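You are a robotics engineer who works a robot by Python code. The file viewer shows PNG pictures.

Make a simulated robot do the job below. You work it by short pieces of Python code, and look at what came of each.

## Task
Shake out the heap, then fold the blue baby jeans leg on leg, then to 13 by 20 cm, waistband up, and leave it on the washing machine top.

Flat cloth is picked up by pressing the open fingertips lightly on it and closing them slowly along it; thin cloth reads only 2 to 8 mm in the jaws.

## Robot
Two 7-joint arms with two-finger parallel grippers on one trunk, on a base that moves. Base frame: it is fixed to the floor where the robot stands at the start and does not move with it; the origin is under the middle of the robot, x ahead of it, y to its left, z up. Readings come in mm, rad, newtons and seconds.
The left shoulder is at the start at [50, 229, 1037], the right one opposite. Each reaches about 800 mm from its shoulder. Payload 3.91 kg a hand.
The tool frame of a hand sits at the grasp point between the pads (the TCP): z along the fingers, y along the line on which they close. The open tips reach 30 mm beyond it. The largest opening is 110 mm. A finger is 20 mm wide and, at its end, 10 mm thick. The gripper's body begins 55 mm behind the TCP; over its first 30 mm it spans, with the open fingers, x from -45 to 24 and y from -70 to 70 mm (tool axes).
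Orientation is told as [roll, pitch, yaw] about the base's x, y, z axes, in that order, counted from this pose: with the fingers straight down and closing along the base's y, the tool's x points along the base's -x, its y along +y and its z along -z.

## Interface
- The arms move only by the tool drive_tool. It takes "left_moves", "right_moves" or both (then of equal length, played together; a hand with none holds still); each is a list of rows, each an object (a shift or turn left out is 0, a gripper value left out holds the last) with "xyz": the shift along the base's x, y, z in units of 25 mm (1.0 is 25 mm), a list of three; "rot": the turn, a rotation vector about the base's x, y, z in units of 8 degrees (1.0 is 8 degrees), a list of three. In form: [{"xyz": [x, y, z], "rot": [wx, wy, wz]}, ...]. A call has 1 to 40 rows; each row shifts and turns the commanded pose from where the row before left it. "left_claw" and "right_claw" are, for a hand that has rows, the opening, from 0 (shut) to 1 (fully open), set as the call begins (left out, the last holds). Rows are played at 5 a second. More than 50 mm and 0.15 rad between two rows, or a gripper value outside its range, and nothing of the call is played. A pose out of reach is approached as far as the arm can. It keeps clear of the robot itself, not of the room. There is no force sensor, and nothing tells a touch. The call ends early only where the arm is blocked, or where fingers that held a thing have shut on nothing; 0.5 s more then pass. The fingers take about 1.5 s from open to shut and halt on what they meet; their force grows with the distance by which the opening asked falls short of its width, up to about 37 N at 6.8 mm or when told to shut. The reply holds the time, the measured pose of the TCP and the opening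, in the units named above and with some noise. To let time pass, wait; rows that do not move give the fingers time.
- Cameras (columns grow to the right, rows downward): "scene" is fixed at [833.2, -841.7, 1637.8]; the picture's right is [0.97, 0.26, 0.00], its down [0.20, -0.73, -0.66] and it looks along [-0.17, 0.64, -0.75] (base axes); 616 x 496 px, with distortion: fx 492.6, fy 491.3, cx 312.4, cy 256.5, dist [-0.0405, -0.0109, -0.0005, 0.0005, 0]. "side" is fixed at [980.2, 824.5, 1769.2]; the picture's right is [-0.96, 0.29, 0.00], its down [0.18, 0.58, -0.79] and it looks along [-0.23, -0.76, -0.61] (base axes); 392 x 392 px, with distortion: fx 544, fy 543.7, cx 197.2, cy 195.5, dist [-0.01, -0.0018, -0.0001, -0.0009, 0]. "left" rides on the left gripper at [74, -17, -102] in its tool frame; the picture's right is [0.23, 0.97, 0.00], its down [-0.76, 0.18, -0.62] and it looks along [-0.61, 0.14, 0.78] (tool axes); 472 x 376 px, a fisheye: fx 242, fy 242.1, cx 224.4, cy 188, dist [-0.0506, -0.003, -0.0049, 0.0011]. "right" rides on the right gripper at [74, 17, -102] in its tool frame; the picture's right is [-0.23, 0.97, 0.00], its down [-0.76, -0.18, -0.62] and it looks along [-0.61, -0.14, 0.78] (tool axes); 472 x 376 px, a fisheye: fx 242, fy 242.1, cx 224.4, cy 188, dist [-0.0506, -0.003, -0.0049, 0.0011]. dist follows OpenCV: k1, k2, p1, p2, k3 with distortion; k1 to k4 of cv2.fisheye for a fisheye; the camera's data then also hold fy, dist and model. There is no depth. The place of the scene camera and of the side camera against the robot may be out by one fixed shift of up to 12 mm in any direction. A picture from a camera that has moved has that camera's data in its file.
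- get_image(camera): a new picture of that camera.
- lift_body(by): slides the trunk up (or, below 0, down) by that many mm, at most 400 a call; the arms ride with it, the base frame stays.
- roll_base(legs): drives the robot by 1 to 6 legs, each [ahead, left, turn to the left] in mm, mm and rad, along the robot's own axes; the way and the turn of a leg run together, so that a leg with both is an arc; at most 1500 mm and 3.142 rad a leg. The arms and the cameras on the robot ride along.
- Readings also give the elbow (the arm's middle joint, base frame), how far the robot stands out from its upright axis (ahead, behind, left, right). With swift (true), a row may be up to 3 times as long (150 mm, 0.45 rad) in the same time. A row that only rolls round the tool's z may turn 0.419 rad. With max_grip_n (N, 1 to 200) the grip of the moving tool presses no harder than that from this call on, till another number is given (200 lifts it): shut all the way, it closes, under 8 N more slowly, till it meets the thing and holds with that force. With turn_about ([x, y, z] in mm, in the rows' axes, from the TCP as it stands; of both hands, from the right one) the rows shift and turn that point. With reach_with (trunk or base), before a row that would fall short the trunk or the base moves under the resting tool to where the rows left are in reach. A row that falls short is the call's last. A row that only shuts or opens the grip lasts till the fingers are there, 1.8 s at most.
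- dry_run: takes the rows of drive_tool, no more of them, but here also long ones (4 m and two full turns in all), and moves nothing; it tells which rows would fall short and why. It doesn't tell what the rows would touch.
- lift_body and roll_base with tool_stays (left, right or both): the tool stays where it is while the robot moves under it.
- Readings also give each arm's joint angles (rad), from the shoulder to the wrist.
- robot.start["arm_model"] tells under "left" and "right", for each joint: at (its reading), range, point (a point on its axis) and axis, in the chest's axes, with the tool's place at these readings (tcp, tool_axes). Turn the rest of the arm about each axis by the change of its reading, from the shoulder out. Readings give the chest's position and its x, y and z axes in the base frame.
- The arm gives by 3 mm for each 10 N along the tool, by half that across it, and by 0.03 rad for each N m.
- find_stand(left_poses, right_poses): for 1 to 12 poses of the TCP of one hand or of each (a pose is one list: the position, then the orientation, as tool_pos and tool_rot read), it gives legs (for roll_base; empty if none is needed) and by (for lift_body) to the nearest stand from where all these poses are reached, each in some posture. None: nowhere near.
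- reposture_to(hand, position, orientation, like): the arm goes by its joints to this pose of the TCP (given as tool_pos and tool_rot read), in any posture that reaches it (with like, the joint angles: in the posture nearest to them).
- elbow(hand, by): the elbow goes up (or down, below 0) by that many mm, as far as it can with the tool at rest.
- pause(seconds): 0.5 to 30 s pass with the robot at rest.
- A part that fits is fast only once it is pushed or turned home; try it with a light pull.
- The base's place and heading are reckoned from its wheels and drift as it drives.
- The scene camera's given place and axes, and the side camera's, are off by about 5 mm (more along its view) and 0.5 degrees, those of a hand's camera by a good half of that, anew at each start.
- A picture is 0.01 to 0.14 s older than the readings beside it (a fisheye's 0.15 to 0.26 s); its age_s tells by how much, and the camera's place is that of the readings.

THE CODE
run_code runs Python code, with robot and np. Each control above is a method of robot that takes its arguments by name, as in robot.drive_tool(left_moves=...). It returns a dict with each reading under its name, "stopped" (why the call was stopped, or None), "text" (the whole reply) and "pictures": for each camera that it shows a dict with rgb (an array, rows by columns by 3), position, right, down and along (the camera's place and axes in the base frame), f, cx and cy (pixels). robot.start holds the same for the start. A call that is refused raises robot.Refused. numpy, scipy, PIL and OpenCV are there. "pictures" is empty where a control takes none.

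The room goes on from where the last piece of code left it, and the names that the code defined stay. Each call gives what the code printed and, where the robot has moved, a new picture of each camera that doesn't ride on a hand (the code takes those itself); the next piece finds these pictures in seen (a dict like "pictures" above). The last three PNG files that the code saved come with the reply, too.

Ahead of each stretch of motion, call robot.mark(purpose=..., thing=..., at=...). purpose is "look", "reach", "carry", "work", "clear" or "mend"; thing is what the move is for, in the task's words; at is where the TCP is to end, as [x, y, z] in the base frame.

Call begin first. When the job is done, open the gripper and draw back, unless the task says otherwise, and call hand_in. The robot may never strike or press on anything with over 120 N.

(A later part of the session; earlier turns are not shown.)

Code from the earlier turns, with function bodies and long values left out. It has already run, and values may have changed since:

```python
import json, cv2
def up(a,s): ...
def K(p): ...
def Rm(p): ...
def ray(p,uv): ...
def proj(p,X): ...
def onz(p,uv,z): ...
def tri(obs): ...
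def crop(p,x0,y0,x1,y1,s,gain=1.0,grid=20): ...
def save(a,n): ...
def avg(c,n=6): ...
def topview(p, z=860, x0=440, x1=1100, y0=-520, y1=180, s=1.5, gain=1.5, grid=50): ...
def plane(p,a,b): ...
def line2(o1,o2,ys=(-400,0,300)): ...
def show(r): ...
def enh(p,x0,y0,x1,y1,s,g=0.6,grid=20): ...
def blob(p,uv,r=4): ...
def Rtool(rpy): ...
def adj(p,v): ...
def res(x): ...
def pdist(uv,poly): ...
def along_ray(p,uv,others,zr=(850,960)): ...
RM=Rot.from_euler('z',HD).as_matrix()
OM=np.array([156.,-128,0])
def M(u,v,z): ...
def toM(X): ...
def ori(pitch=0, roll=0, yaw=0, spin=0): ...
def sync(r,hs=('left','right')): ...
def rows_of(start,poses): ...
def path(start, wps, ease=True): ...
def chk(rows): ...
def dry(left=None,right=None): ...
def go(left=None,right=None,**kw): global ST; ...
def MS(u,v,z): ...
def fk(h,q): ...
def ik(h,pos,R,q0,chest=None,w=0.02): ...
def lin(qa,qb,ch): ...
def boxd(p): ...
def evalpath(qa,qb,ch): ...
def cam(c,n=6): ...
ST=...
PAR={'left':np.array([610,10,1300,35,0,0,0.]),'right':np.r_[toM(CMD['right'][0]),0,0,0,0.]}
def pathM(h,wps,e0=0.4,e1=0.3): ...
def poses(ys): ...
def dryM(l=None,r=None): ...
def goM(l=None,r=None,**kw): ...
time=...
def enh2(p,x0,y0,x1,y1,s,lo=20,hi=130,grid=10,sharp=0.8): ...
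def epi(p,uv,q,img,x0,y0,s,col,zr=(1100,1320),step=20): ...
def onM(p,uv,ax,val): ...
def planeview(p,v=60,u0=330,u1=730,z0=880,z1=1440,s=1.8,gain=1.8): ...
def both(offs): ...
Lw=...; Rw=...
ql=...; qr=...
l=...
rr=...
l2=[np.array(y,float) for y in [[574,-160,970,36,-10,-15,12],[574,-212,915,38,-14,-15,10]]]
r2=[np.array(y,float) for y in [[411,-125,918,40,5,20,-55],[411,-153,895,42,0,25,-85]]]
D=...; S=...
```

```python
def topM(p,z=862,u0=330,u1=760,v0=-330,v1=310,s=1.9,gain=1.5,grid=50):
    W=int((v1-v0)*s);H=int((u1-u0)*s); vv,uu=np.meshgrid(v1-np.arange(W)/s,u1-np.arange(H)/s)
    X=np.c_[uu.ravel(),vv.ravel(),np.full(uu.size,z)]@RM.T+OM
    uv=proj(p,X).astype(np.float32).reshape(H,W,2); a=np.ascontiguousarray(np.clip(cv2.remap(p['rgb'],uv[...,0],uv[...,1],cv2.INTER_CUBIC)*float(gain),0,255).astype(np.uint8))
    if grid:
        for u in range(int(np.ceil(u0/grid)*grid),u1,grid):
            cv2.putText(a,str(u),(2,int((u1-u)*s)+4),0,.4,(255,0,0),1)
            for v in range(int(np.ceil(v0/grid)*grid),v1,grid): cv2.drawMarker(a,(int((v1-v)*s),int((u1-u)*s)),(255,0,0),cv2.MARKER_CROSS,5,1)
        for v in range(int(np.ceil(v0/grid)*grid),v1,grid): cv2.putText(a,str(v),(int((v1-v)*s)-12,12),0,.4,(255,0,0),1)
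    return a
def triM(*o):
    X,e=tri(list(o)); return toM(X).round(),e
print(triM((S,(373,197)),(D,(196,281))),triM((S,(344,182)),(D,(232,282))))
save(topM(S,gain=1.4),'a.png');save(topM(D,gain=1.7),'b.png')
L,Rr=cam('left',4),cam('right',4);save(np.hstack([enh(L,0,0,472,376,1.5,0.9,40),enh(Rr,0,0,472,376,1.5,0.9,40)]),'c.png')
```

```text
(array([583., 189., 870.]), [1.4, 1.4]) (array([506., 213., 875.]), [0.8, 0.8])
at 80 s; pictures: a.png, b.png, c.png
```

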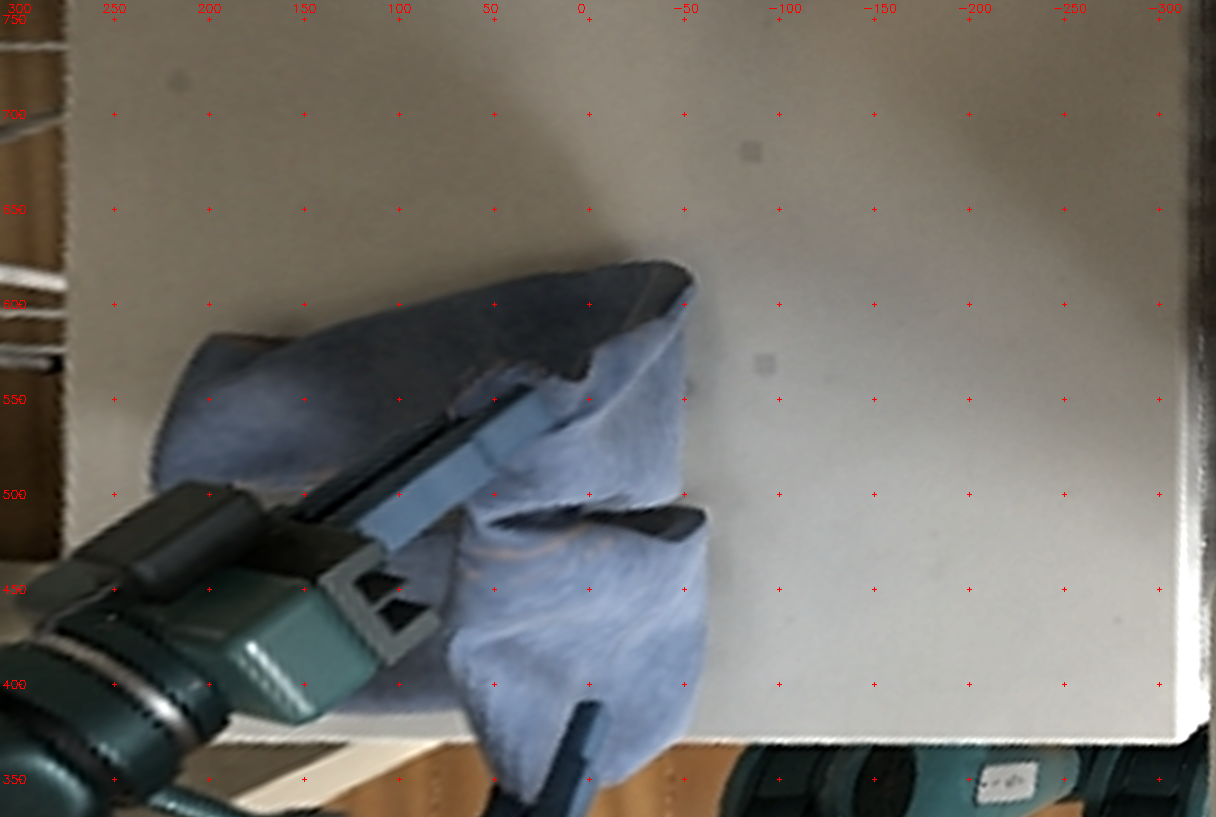

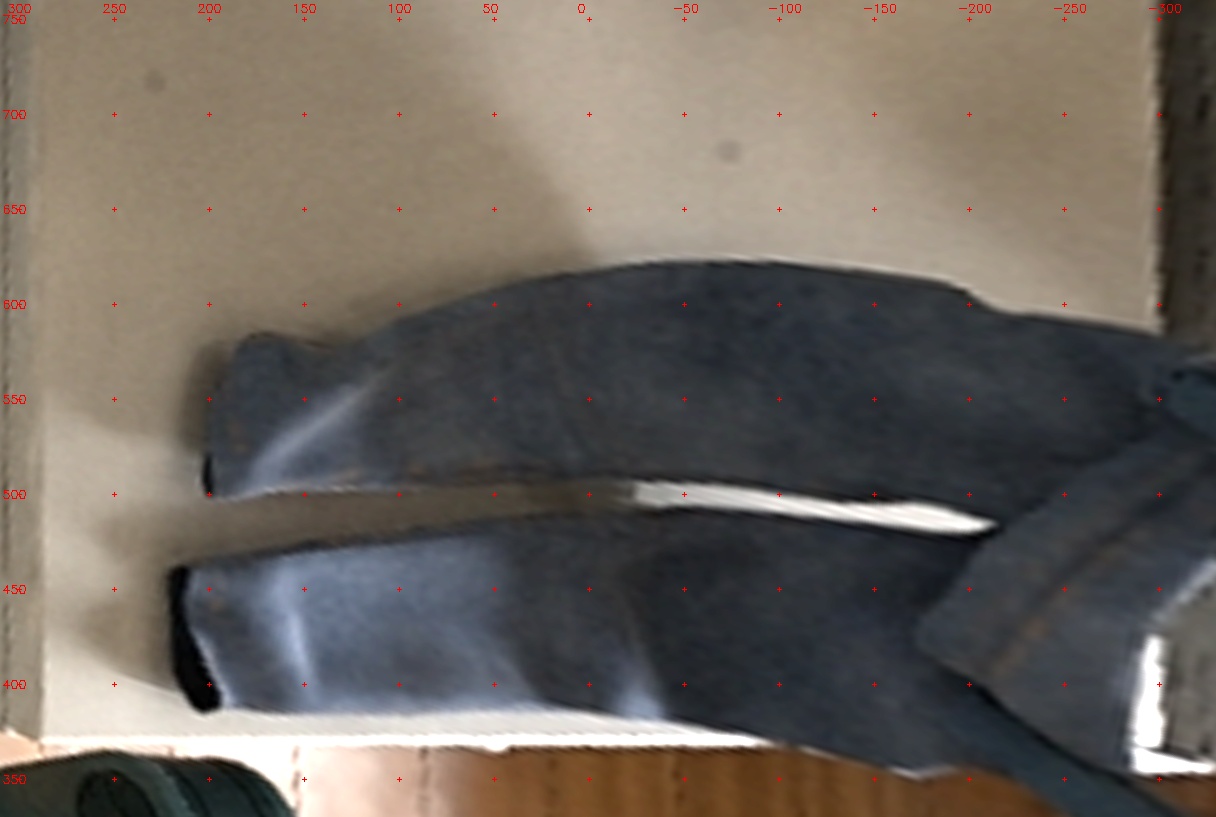

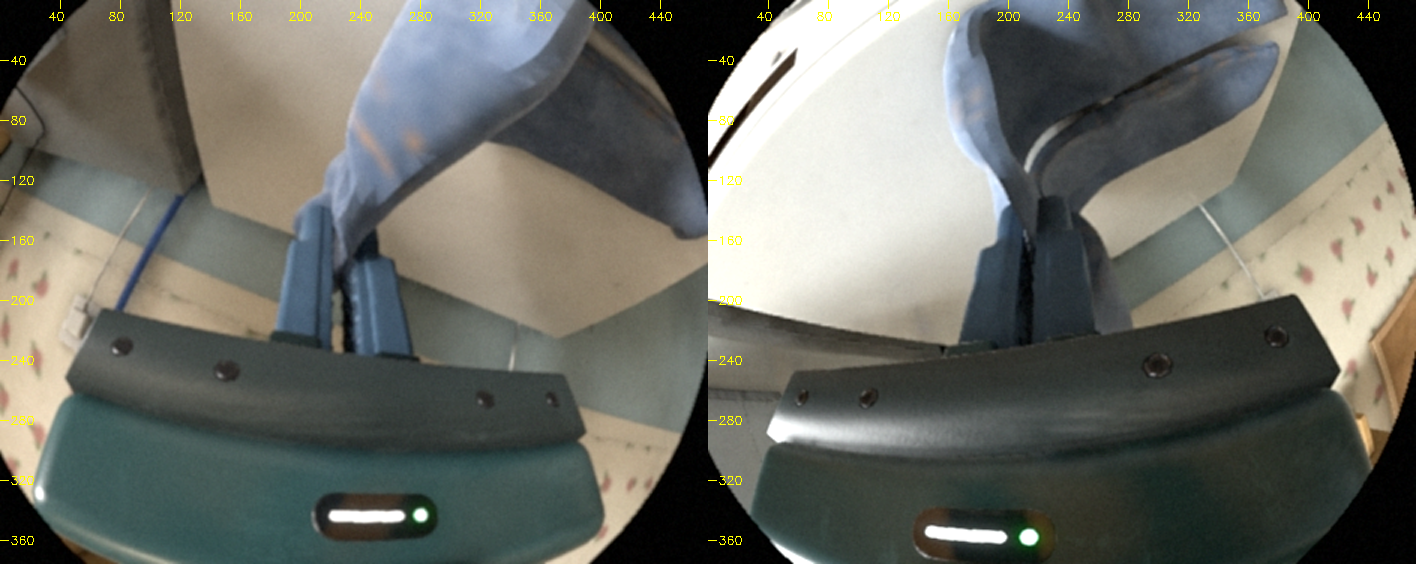

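```python
l=pathM('left',[(7,[574,-165,965,35,-11,-15,10]),(14,[573,-222,905,36,-18,-15,8])],0.6,0.3)
rr=pathM('right',[(7,[409,-130,918,41,5,19,-54]),(14,[408,-166,893,42,0,22,-85])],0.6,0.3)
print([round(np.linalg.norm(a[:3]-c[:3])) for a,c in zip(l,rr)])
sl=[np.array([425,-215,893,42,0,15,-88.]),np.array([430,-270,893,42,0,10,-90.])]
dryM(l+[l[-1]]*2,rr+sl)
if dryM(l,rr):
    robot.mark(purpose='carry',thing='lay the jeans out on the washing machine top',at=M(*l[-1][:3]).tolist())
    r=goM(l,rr); time.sleep(1); print(r['left_joint angles'],r['right_joint angles'])
    S,D=cam('scene',4),cam('side',8)
    save(enh(S,180,150,440,380,4,0.8),'a.png');save(enh(D,120,100,300,310,4.5,0.7),'b.png')
    L,Rr=cam('left',4),cam('right',4);save(np.hstack([enh(L,0,0,472,376,1.5,0.9,40),enh(Rr,0,0,472,376,1.5,0.9,40)]),'c.png')
```

```text
[175, 175, 175, 175, 175, 175, 175, 175, 174, 174, 174, 174, 174, 175]
left (np.float64(15.8), np.float64(0.019))
right (np.float64(55.2), np.float64(0.165))
every row is in reach
left (np.float64(15.8), np.float64(0.019))
right (np.float64(12.2), np.float64(0.078))
every row is in reach
left M [ 571.9 -222.4  906. ] err [-1.2 -0.3  1. ] 0.002 w 5.9 elbow [ 336.  102. 1146.]
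right M [ 409.4 -166.   893.6] err [ 1.4 -0.2  0.6] 0.003 w 2.6 elbow [ 207. -486. 1131.]
stopped None t 83.3 chest [168.5, -119.7, 1196.3]
[1.415, -0.4, -1.963, 0.724, -1.895, 0.665, -1.74] [1.18, 1.094, -1.819, 2.318, -2.864, 0.939, -0.368]
at 83 s; pictures: scene, side, a.png, b.png, c.png
```

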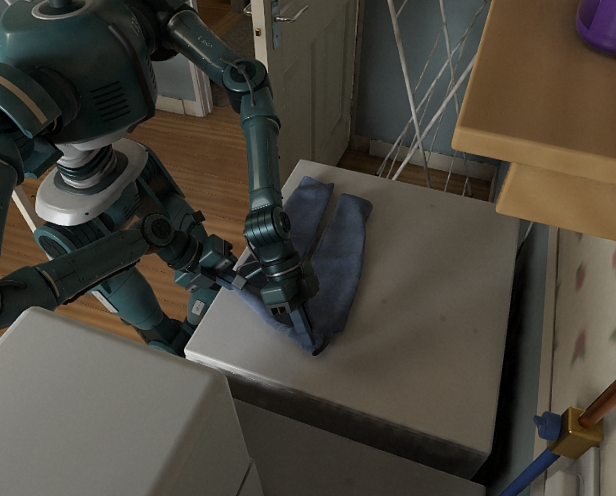

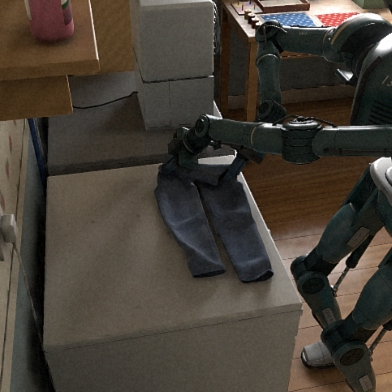

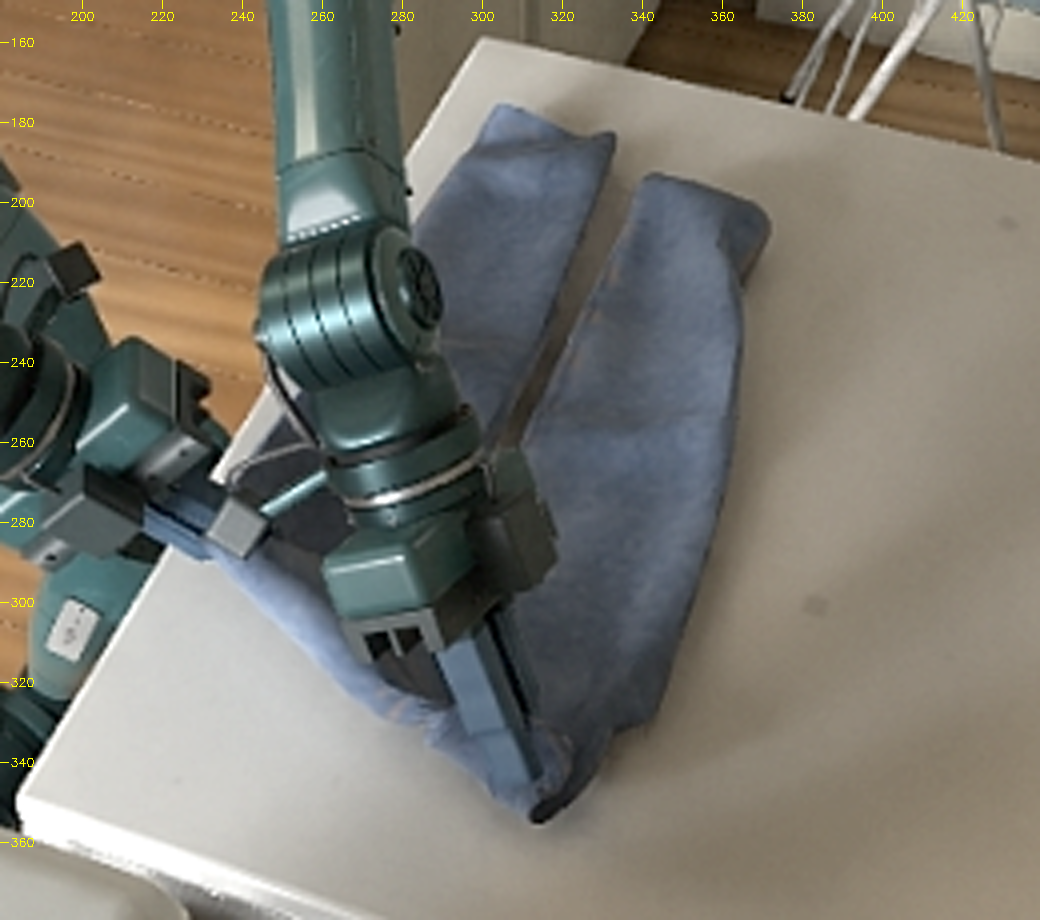

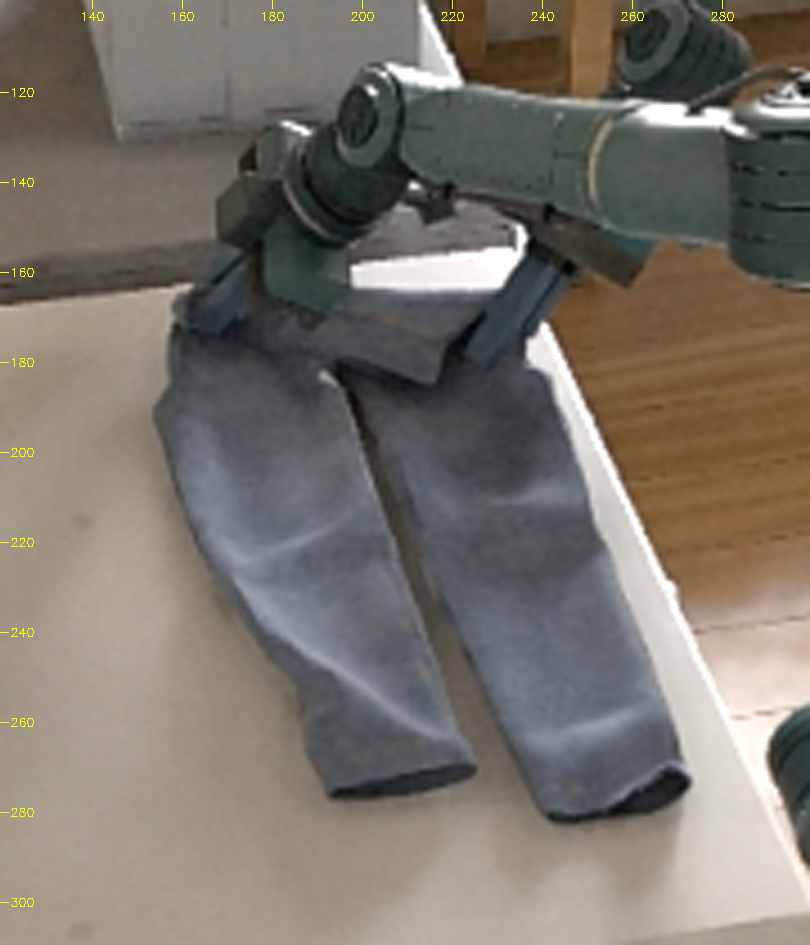

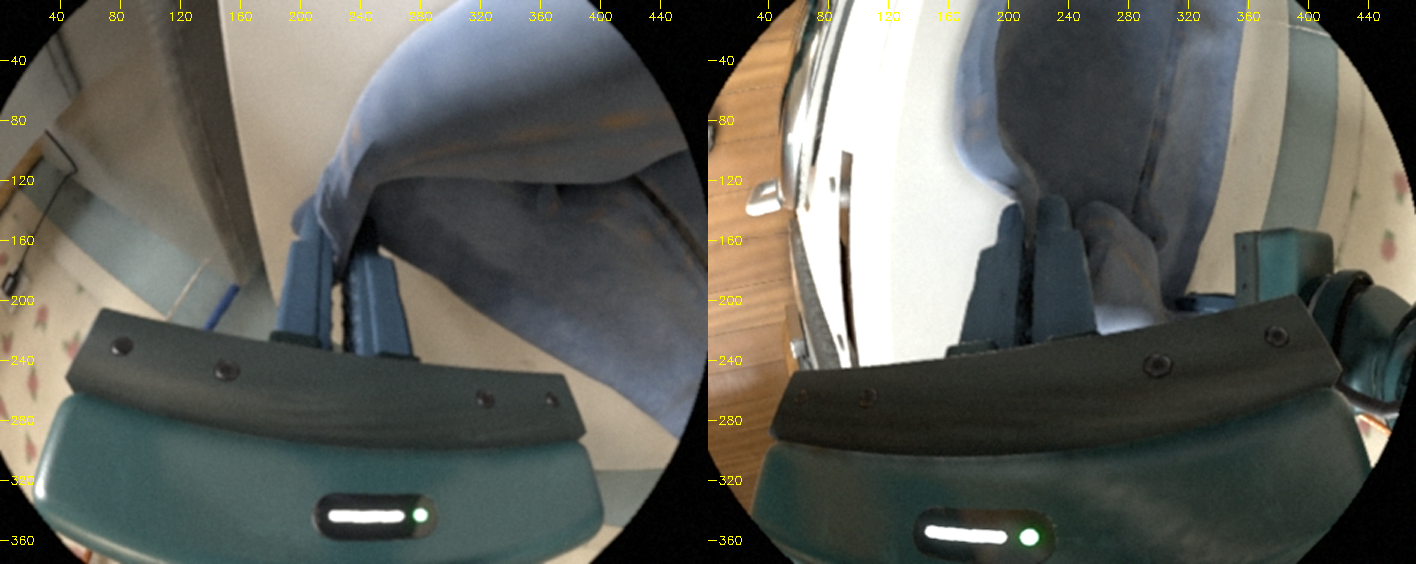

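```python
S,D,L,Rr=cam('scene',8),cam('side',16),cam('left',8),cam('right',8)
print('flap corner',triM((D,(216,185)),(Rr,(256,137))))
for z in (865,880,895,910): print(z,'corner',toM(onz(D,(216,185),z)[0]).round(),proj(Rr,onz(D,(216,185),z)).round(),'fold end',toM(onz(D,(229,165),z)[0]).round(),proj(S,onz(D,(229,165),z)).round(),'crotch',toM(onz(D,(191,181),z)[0]).round(),proj(L,onz(D,(191,181),z)).round())
save(enh2(Rr,150,60,370,240,5,20,170,20),'a.png'); save(enh2(L,180,0,472,220,4,20,170,20),'b.png'); save(np.hstack([enh2(D,150,140,260,210,7,25,120),enh2(S,210,260,340,360,4.9,20,170)]),'c.png')
```

```text
flap corner (array([ 456., -149.,  871.]), [0.1, 0.1])
865 corner [ 454. -157.  865.] [[246. 146.]] fold end [ 395. -244.  865.] [[213. 323.]] crotch [ 518. -189.  865.] [[345.  92.]]
880 corner [ 459. -137.  880.] [[271. 125.]] fold end [ 401. -223.  880.] [[220. 310.]] crotch [ 522. -169.  880.] [[374. 143.]]
895 corner [ 464. -118.  895.] [[299. 102.]] fold end [ 406. -202.  895.] [[227. 298.]] crotch [ 526. -149.  895.] [[397. 198.]]
910 corner [469. -98. 910.] [[327.  80.]] fold end [ 412. -181.  910.] [[233. 286.]] crotch [ 529. -129.  910.] [[412. 250.]]
at 83 s; pictures: a.png, b.png, c.png
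```

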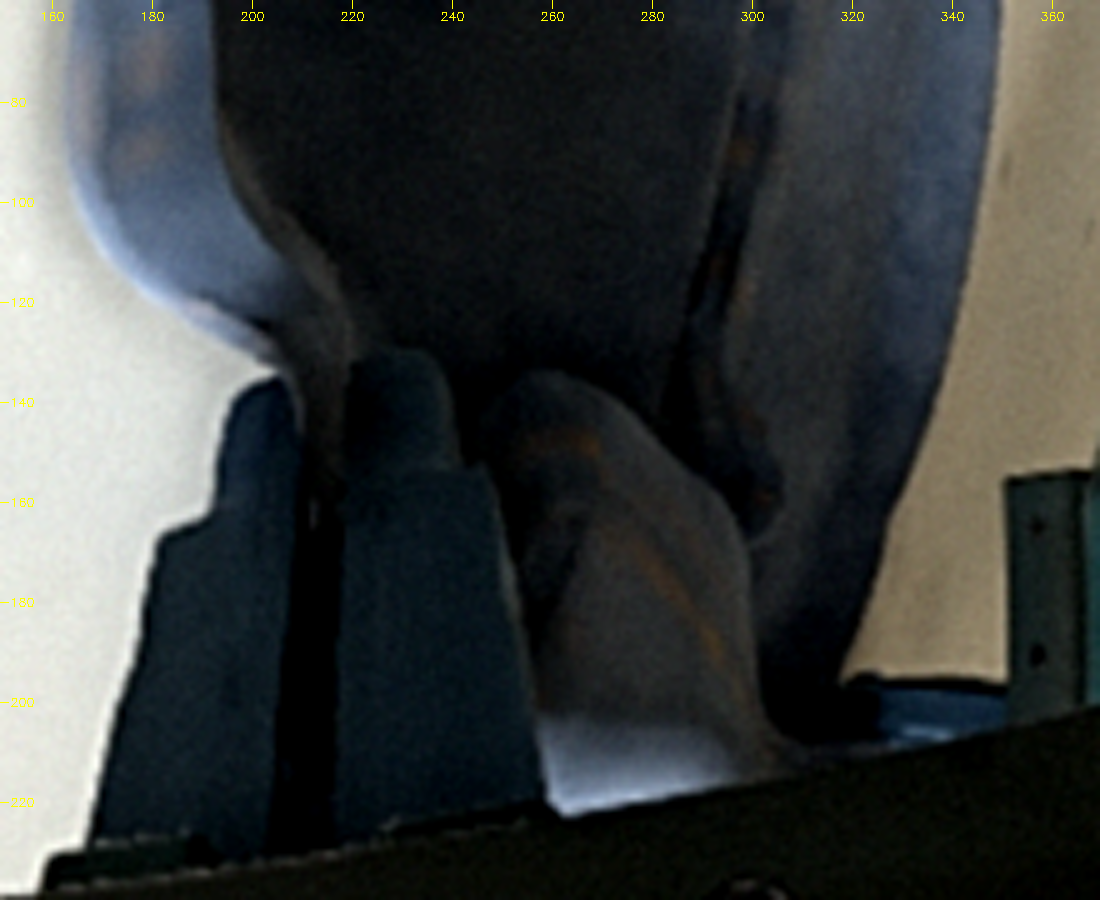

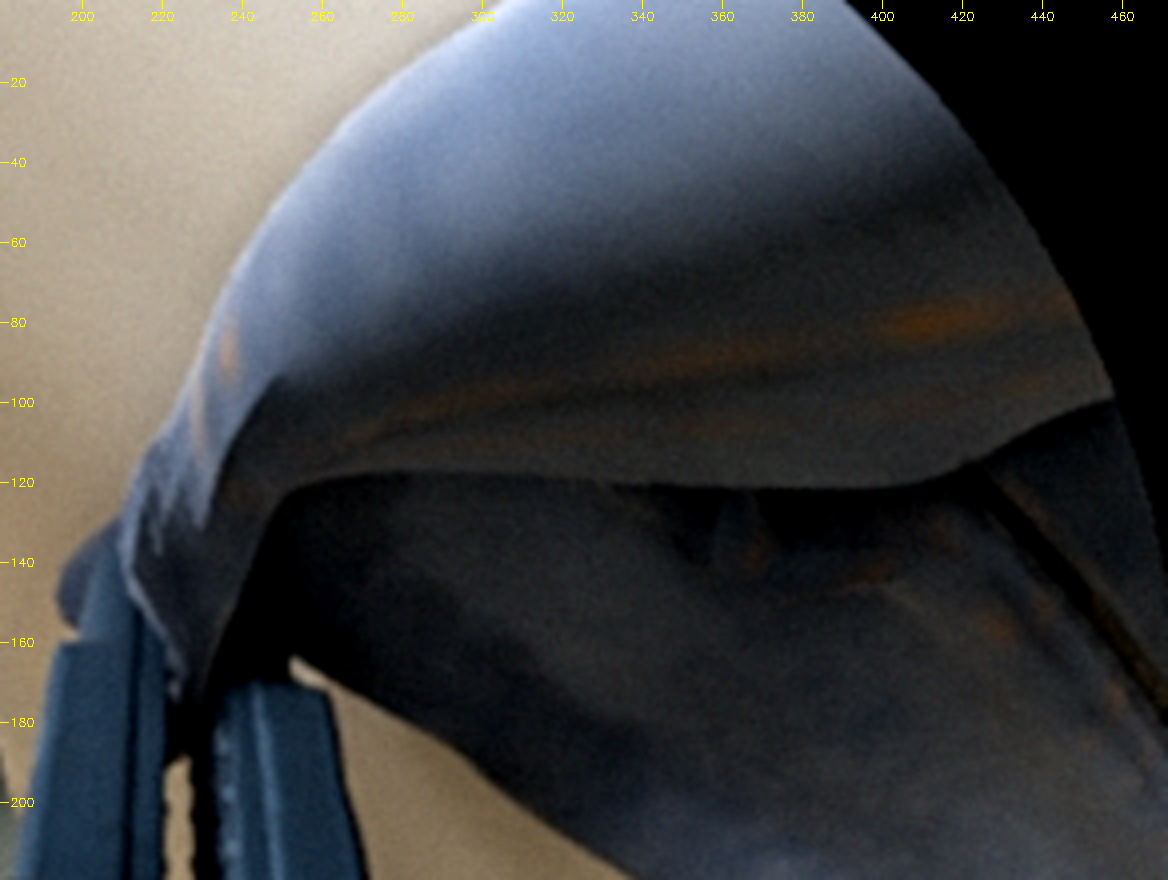

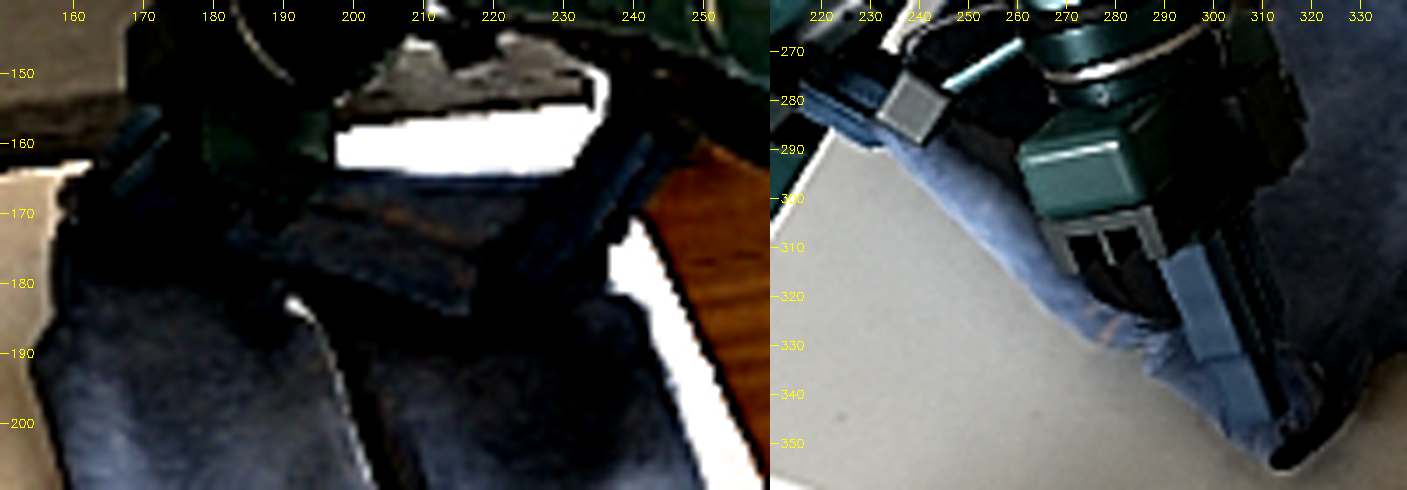

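```python
rr=pathM('right',[(2,[410,-166,894,42,0,21,-85]),(6,[428,-172,895,42,0,16,-86]),(16,[432,-243,895,42,0,8,-90])],0.2,0.3)
if dryM(None,rr):
    robot.mark(purpose='work',thing='unroll the waistband of the jeans',at=M(*rr[-1][:3]).tolist())
    r=goM(None,rr,right_claw=0.125); time.sleep(0.5); print(r['right_joint angles'])
    S,D=cam('scene',4),cam('side',10)
    save(enh(S,170,150,420,400,4,0.8),'a.png');save(enh(D,120,100,300,310,4.5,0.7),'b.png')
    L,Rr=cam('left',4),cam('right',4);save(np.hstack([enh(L,0,0,472,376,1.5,0.9,40),enh(Rr,0,0,472,376,1.5,0.9,40)]),'c.png')
```

```text
right (np.float64(9.2), np.float64(0.03))
every row is in reach
right M [ 433.8 -242.7  895. ] err [1.8 0.2 0. ] 0.005 w 13.9 elbow [ 171. -506. 1143.]
stopped None t 87.0 chest [168.6, -119.7, 1196.2]
[1.14, 1.236, -1.731, 2.262, -2.82, 0.937, -0.22]
at 87 s; pictures: scene, side, a.png, b.png, c.png
```

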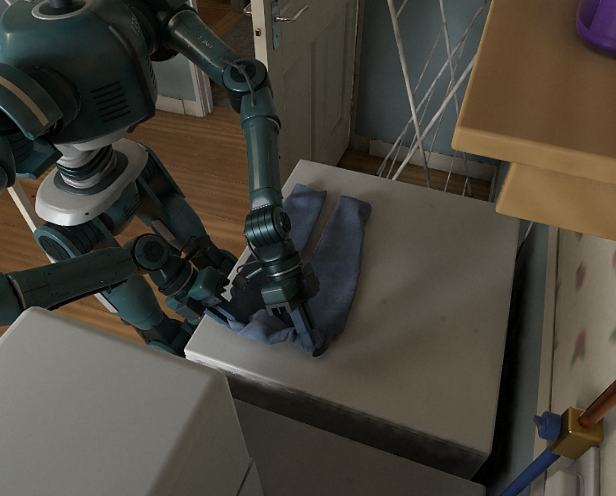

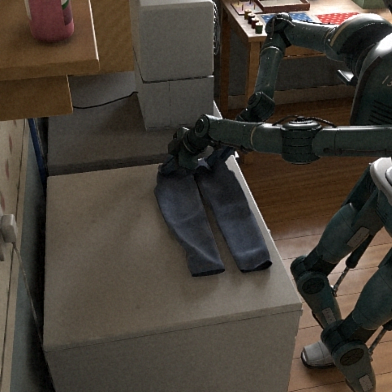

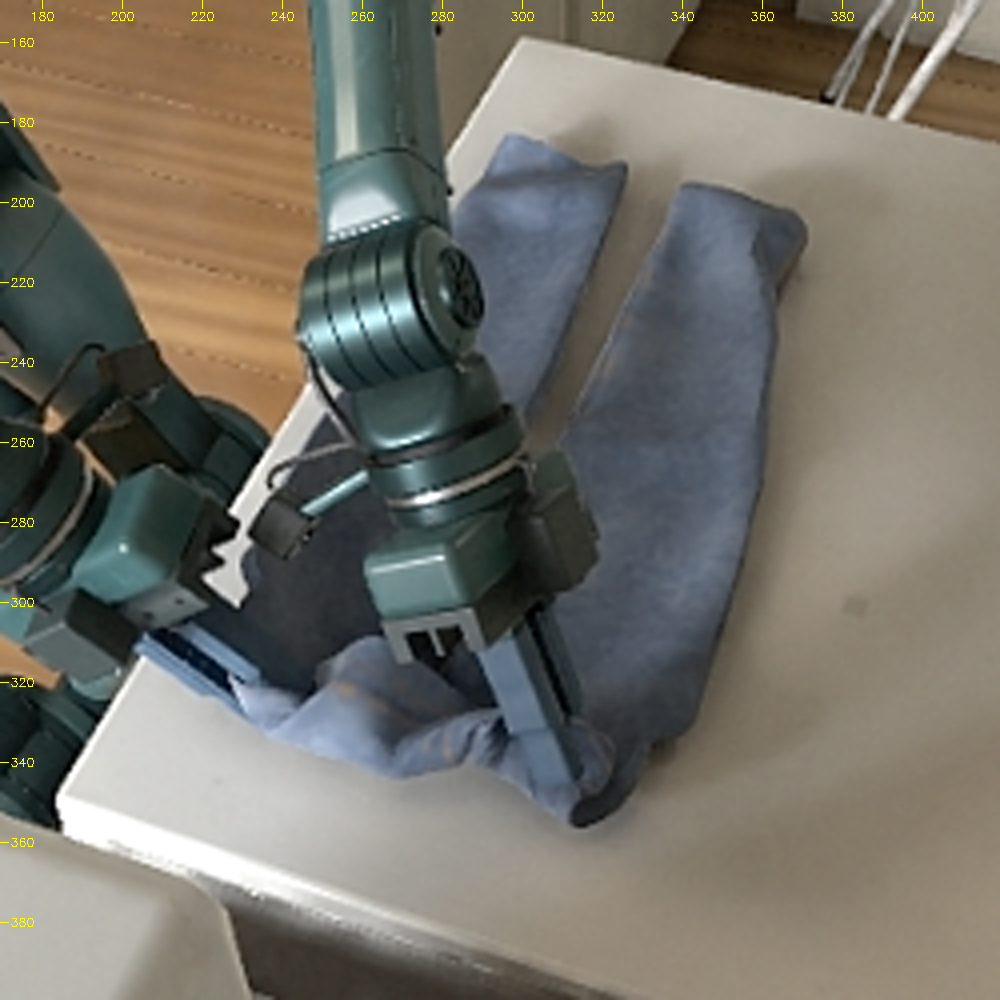

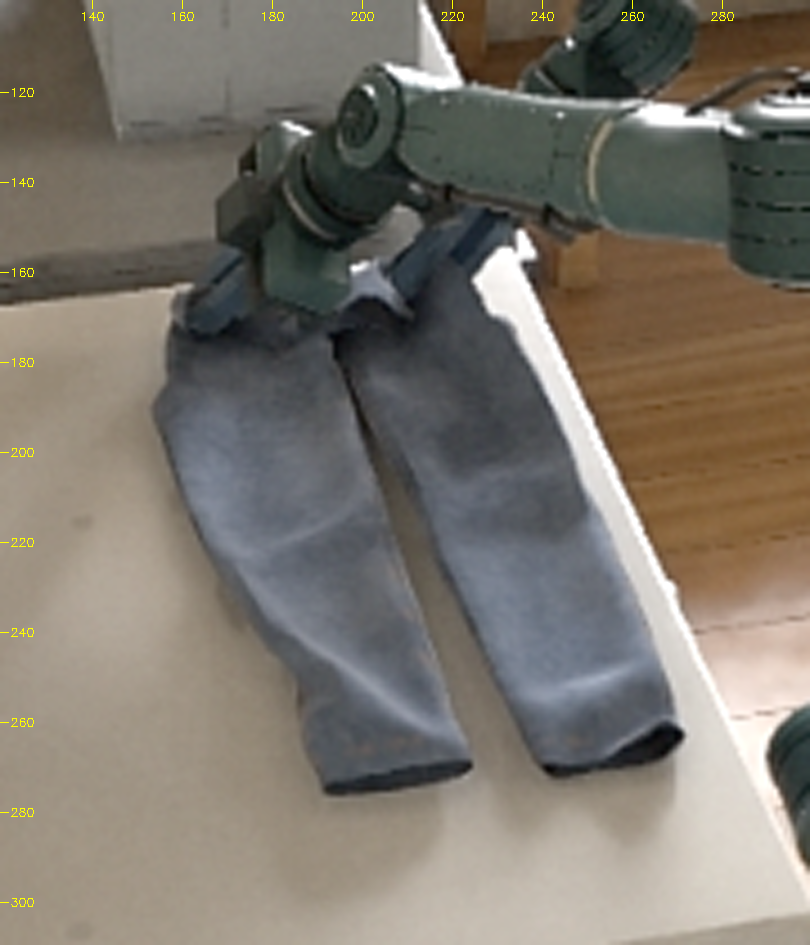

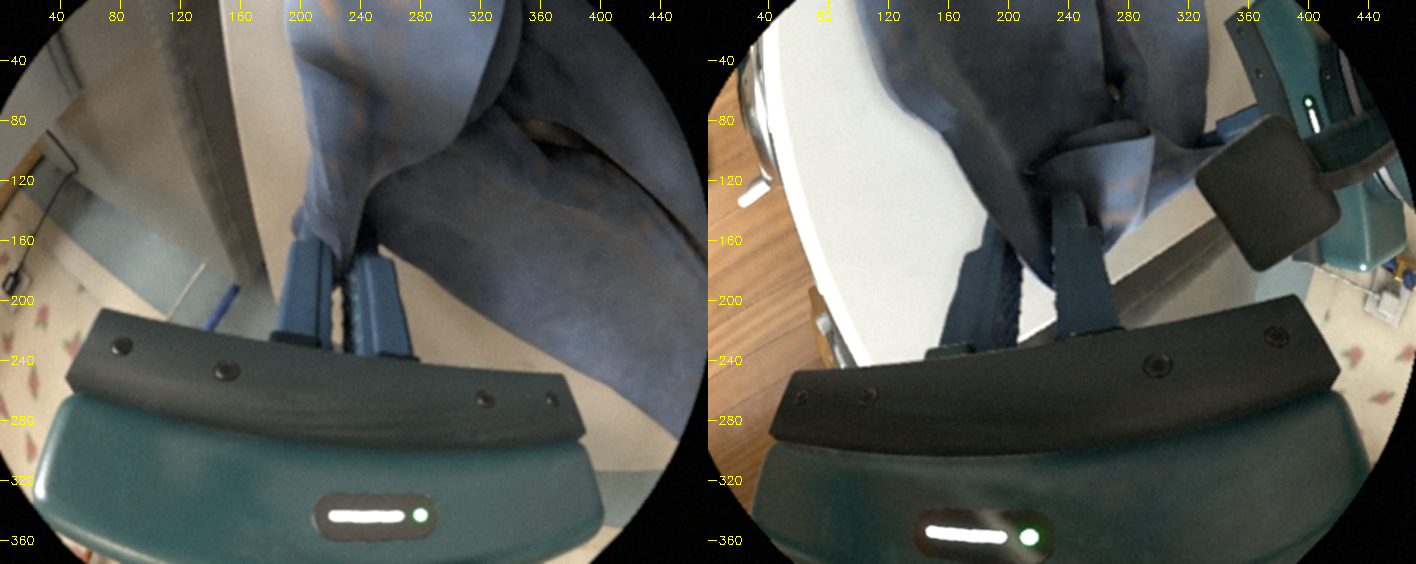

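```python
y0=PAR['left'].copy()
l=pathM('left',[(3,y0+[0,0,3,0,0,0,0]),(7,[548,-200,965,33,-18,-15,8]),(15,[530,-70,1090,15,-22,-8,20])],0.1,0.4)
if dryM(l,None):
    robot.mark(purpose='clear',thing='blue baby jeans',at=M(*l[-1][:3]).tolist())
    r=goM(l,None,left_claw=0.45); time.sleep(0.5)
    S,D=cam('scene',6),cam('side',12)
    save(enh(S,190,250,370,390,6,0.8),'a.png');save(enh(D,130,110,290,300,5,0.7),'b.png')
    L,Rr=cam('left',6),cam('right',6);save(np.hstack([enh(L,0,0,472,376,1.7,0.9,40),enh(Rr,0,0,472,376,1.7,0.9,40)]),'c.png')
```

```text
left (np.float64(27.2), np.float64(0.071))
every row is in reach
left M [ 529.1  -70.5 1090.3] err [-1.  -0.4  0.3] 0.003 w 49.2 elbow [ 363.  277. 1261.]
stopped None t 91.2 chest [168.5, -119.9, 1196.8]
at 91 s; pictures: scene, side, a.png, b.png, c.png
```

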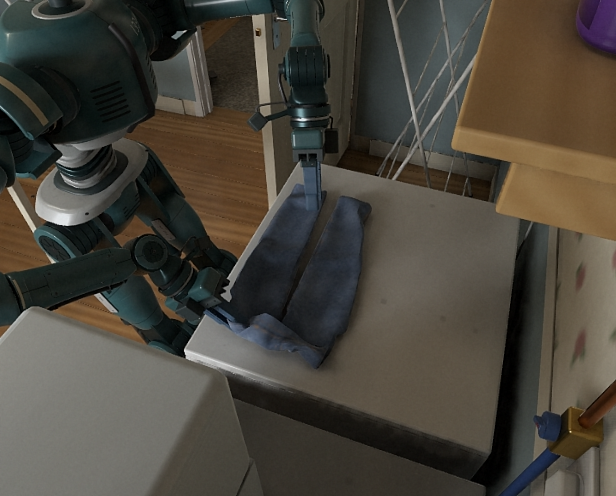

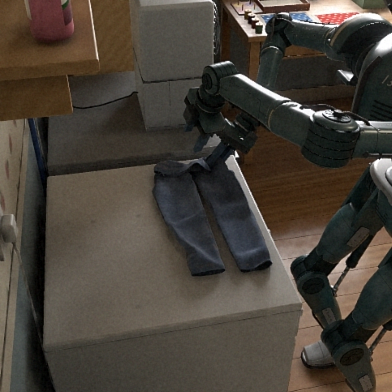

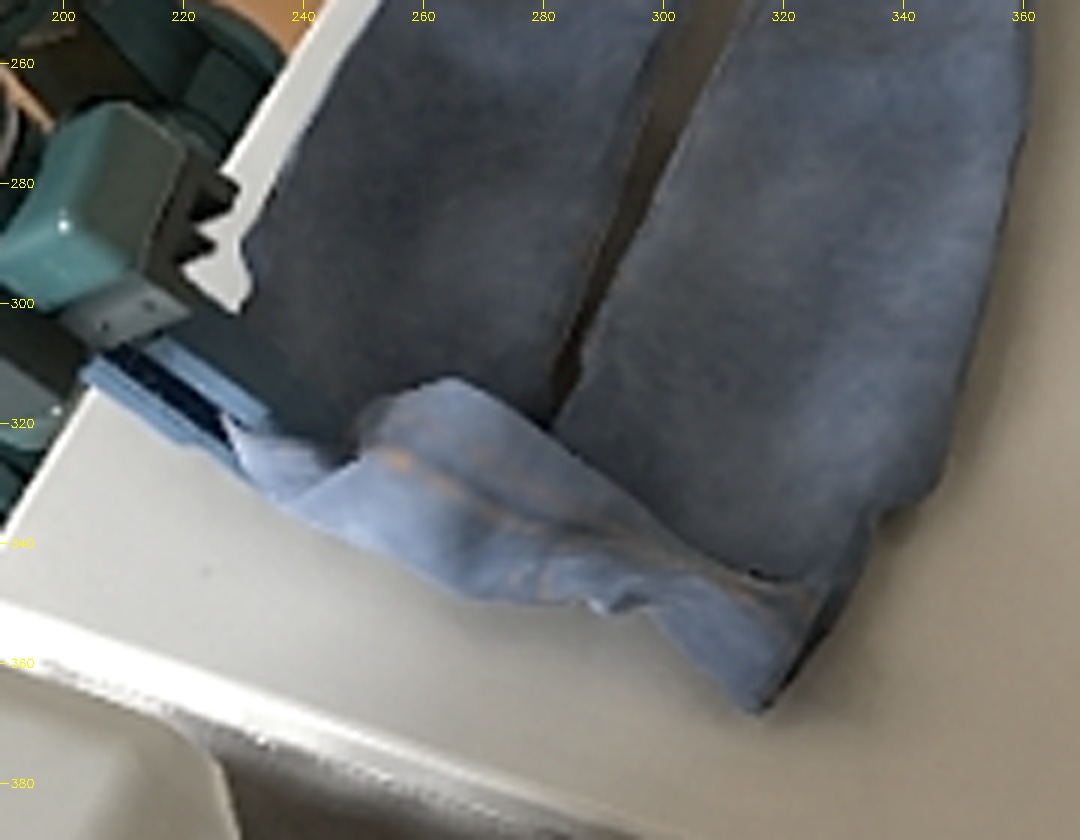

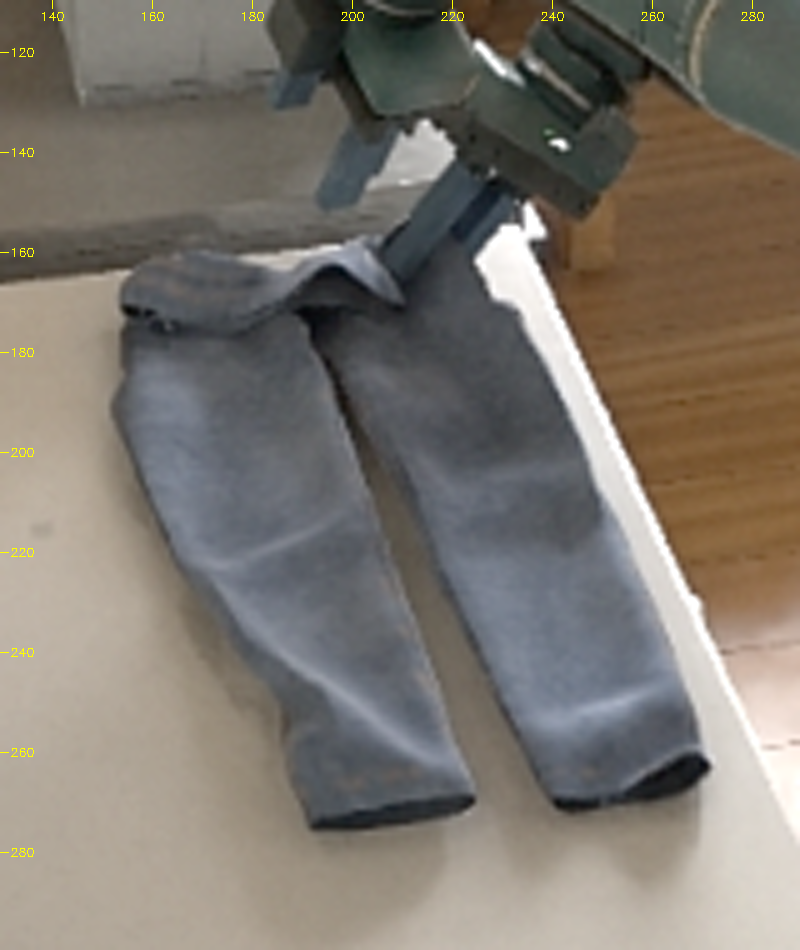

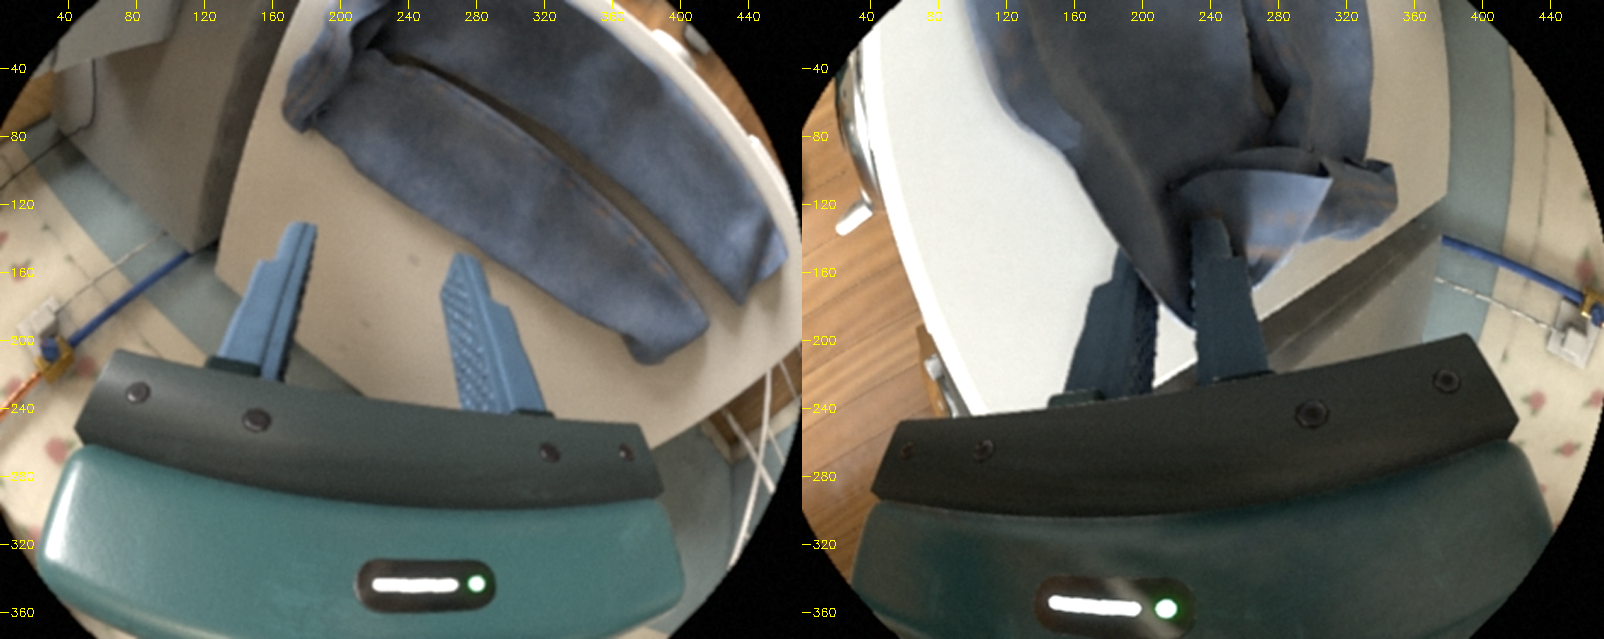

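```python
S,D,L,Rr=cam('scene',12),cam('side',20),cam('left',10),cam('right',10)
print('peak',triM((S,(264,313)),(D,(199,162))),triM((S,(264,313)),(Rr,(312,103))))
print('B',triM((D,(211,171)),(Rr,(216,112))))
print('A',triM((S,(326,346)),(D,(155,171))),triM((S,(326,346)),(D,(155,171)),(L,(178,78))))
print('Afold',triM((S,(316,368)),(L,(168,58))))
dp=[(210,171),(204,165),(198,162),(193,164),(186,170),(178,175),(170,175),(162,173),(155,171)]
for uv in [(250,320),(256,315),(264,313),(272,316),(282,322),(292,330),(302,339),(312,345),(322,347)]:
    X,e=along_ray(S,uv,[(D,dp)],(858,950)); print(uv,toM(X).round(),e)
save(enh2(Rr,180,50,370,210,6,15,170,20),'a.png'); save(enh2(L,150,0,290,110,8,15,170,20),'b.png'); save(np.hstack([enh2(D,145,140,235,200,8,25,130),enh2(S,215,295,345,375,6,20,170)]),'c.png')
```

```text
peak (array([ 490., -217.,  907.]), [0.2, 0.2]) (array([ 492., -215.,  910.]), [3.4, 3.4])
B (array([ 454., -215.,  870.]), [1.8, 1.8])
A (array([ 612., -230.,  884.]), [0.1, 0.1]) (array([ 613., -230.,  885.]), [0.8, 0.6, 1.2])
Afold (array([ 604., -271.,  868.]), [3.5, 3.5])
(250, 320) [ 460. -220.  874.] [0.]
(256, 315) [ 473. -216.  892.] [0.1]
(264, 313) [ 490. -216.  906.] [0.1]
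(272, 316) [ 505. -216.  904.] [0.1]
(282, 322) [ 523. -214.  891.] [0.]
(292, 330) [ 542. -215.  877.] [0.1]
(302, 339) [ 564. -222.  869.] [0.]
(312, 345) [ 585. -230.  872.] [0.1]
(322, 347) [ 606. -232.  880.] [0.1]
at 91 s; pictures: a.png, b.png, c.png
```

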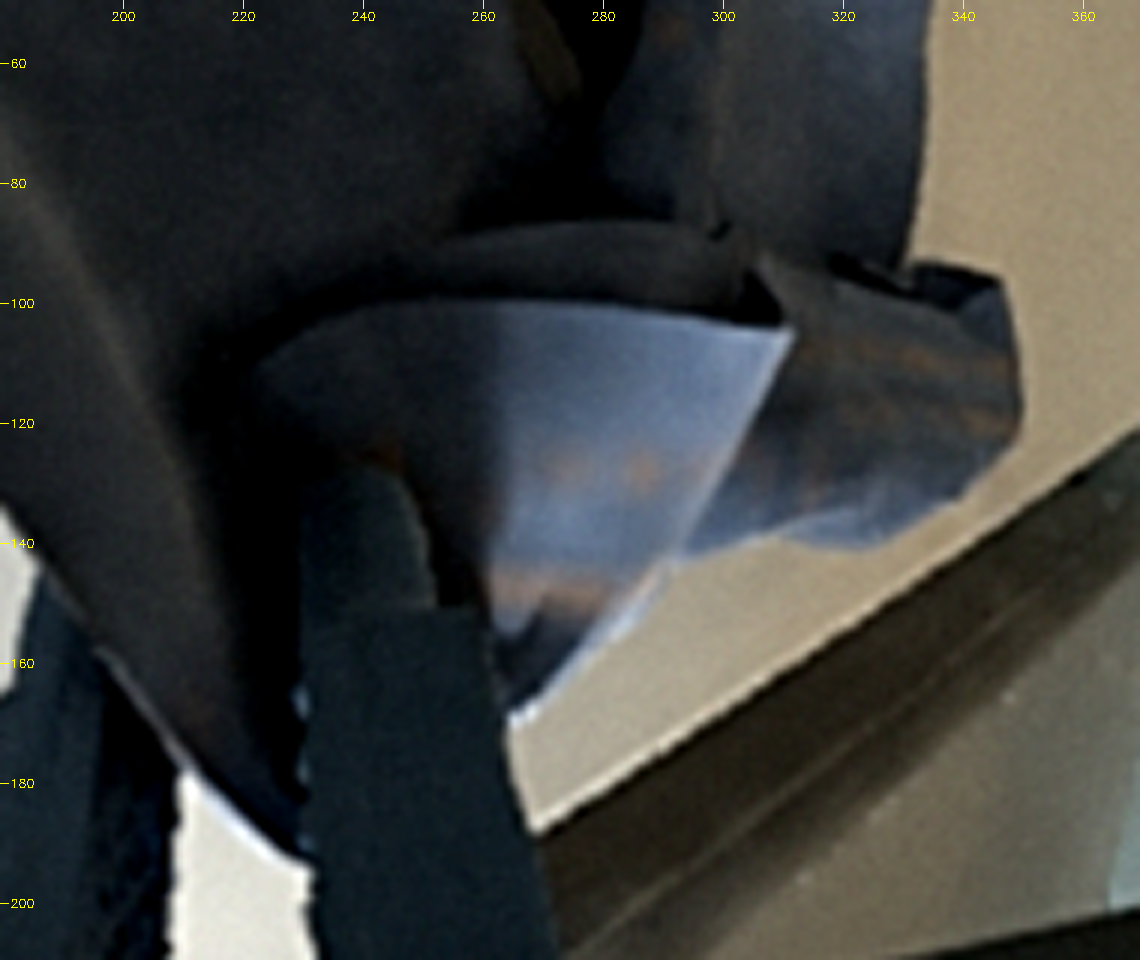

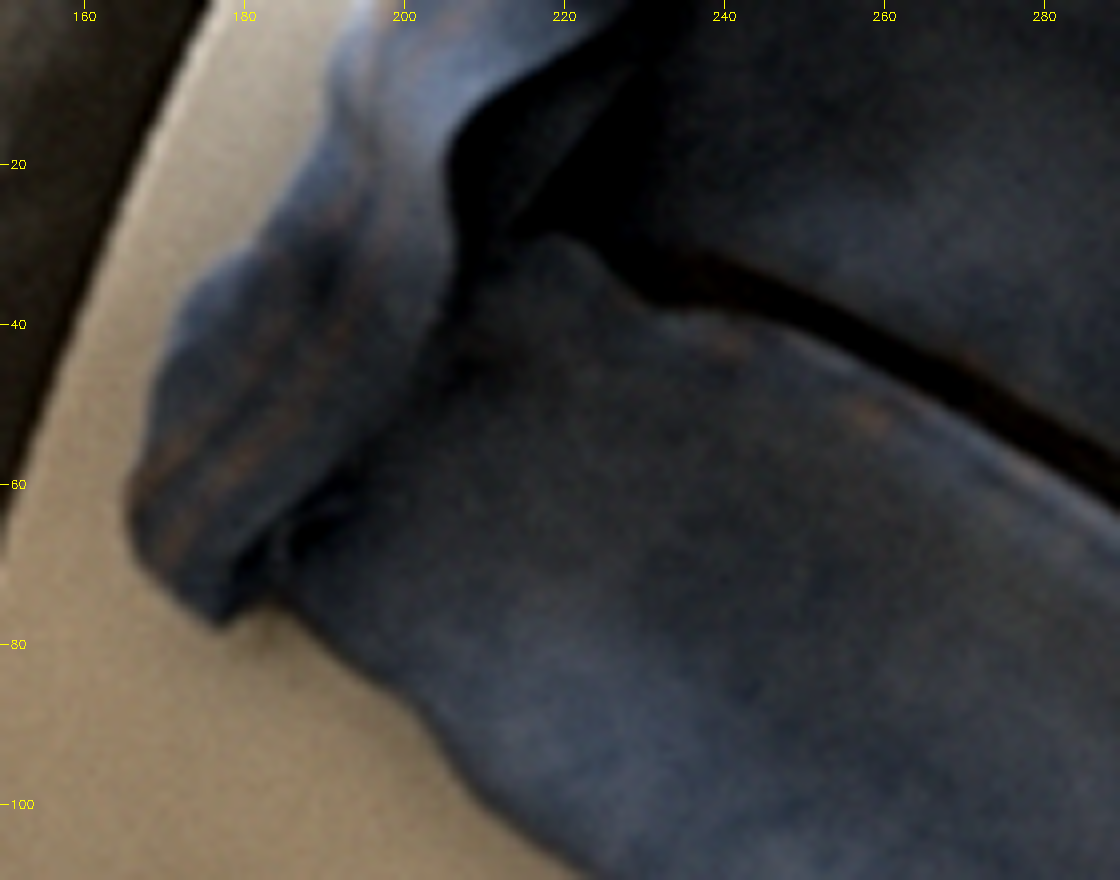

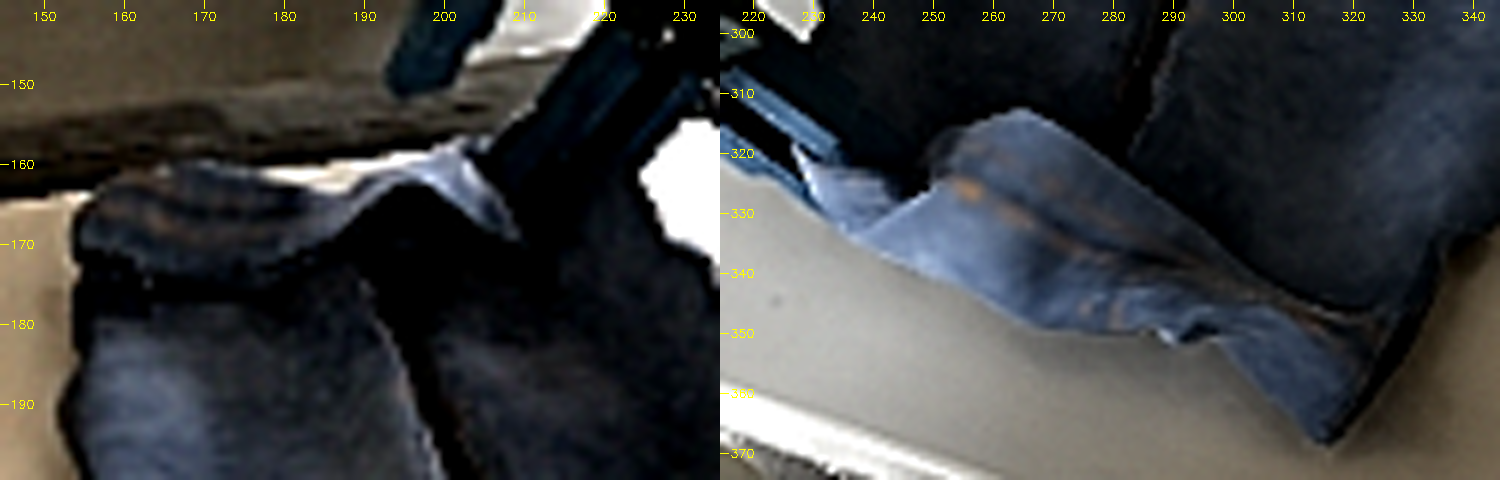

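```python
save(topM(S,864,gain=1.7,u1=680),'a.png');save(topM(D,864,gain=1.9,u1=680),'b.png')
print('lower layer', along_ray(Rr,(285,86),[(L,[(232,3),(224,16),(215,27),(208,36)])],(858,920)))
for uv in [(255,89),(270,87),(285,86),(297,88)]:
    X,e=along_ray(Rr,uv,[(L,[(236,-2),(232,4),(224,16),(215,27),(208,36)])],(858,920)); print(uv,toM(X).round(),e)
```

```text
lower layer (array([ 629., -372.,  892.]), array([0.]))
(255, 89) [ 462. -201.  893.] [0.1]
(270, 87) [ 476. -201.  893.] [0.]
(285, 86) [ 492. -203.  892.] [0.]
(297, 88) [ 507. -207.  891.] [0.]
at 91 s; pictures: a.png, b.png
```

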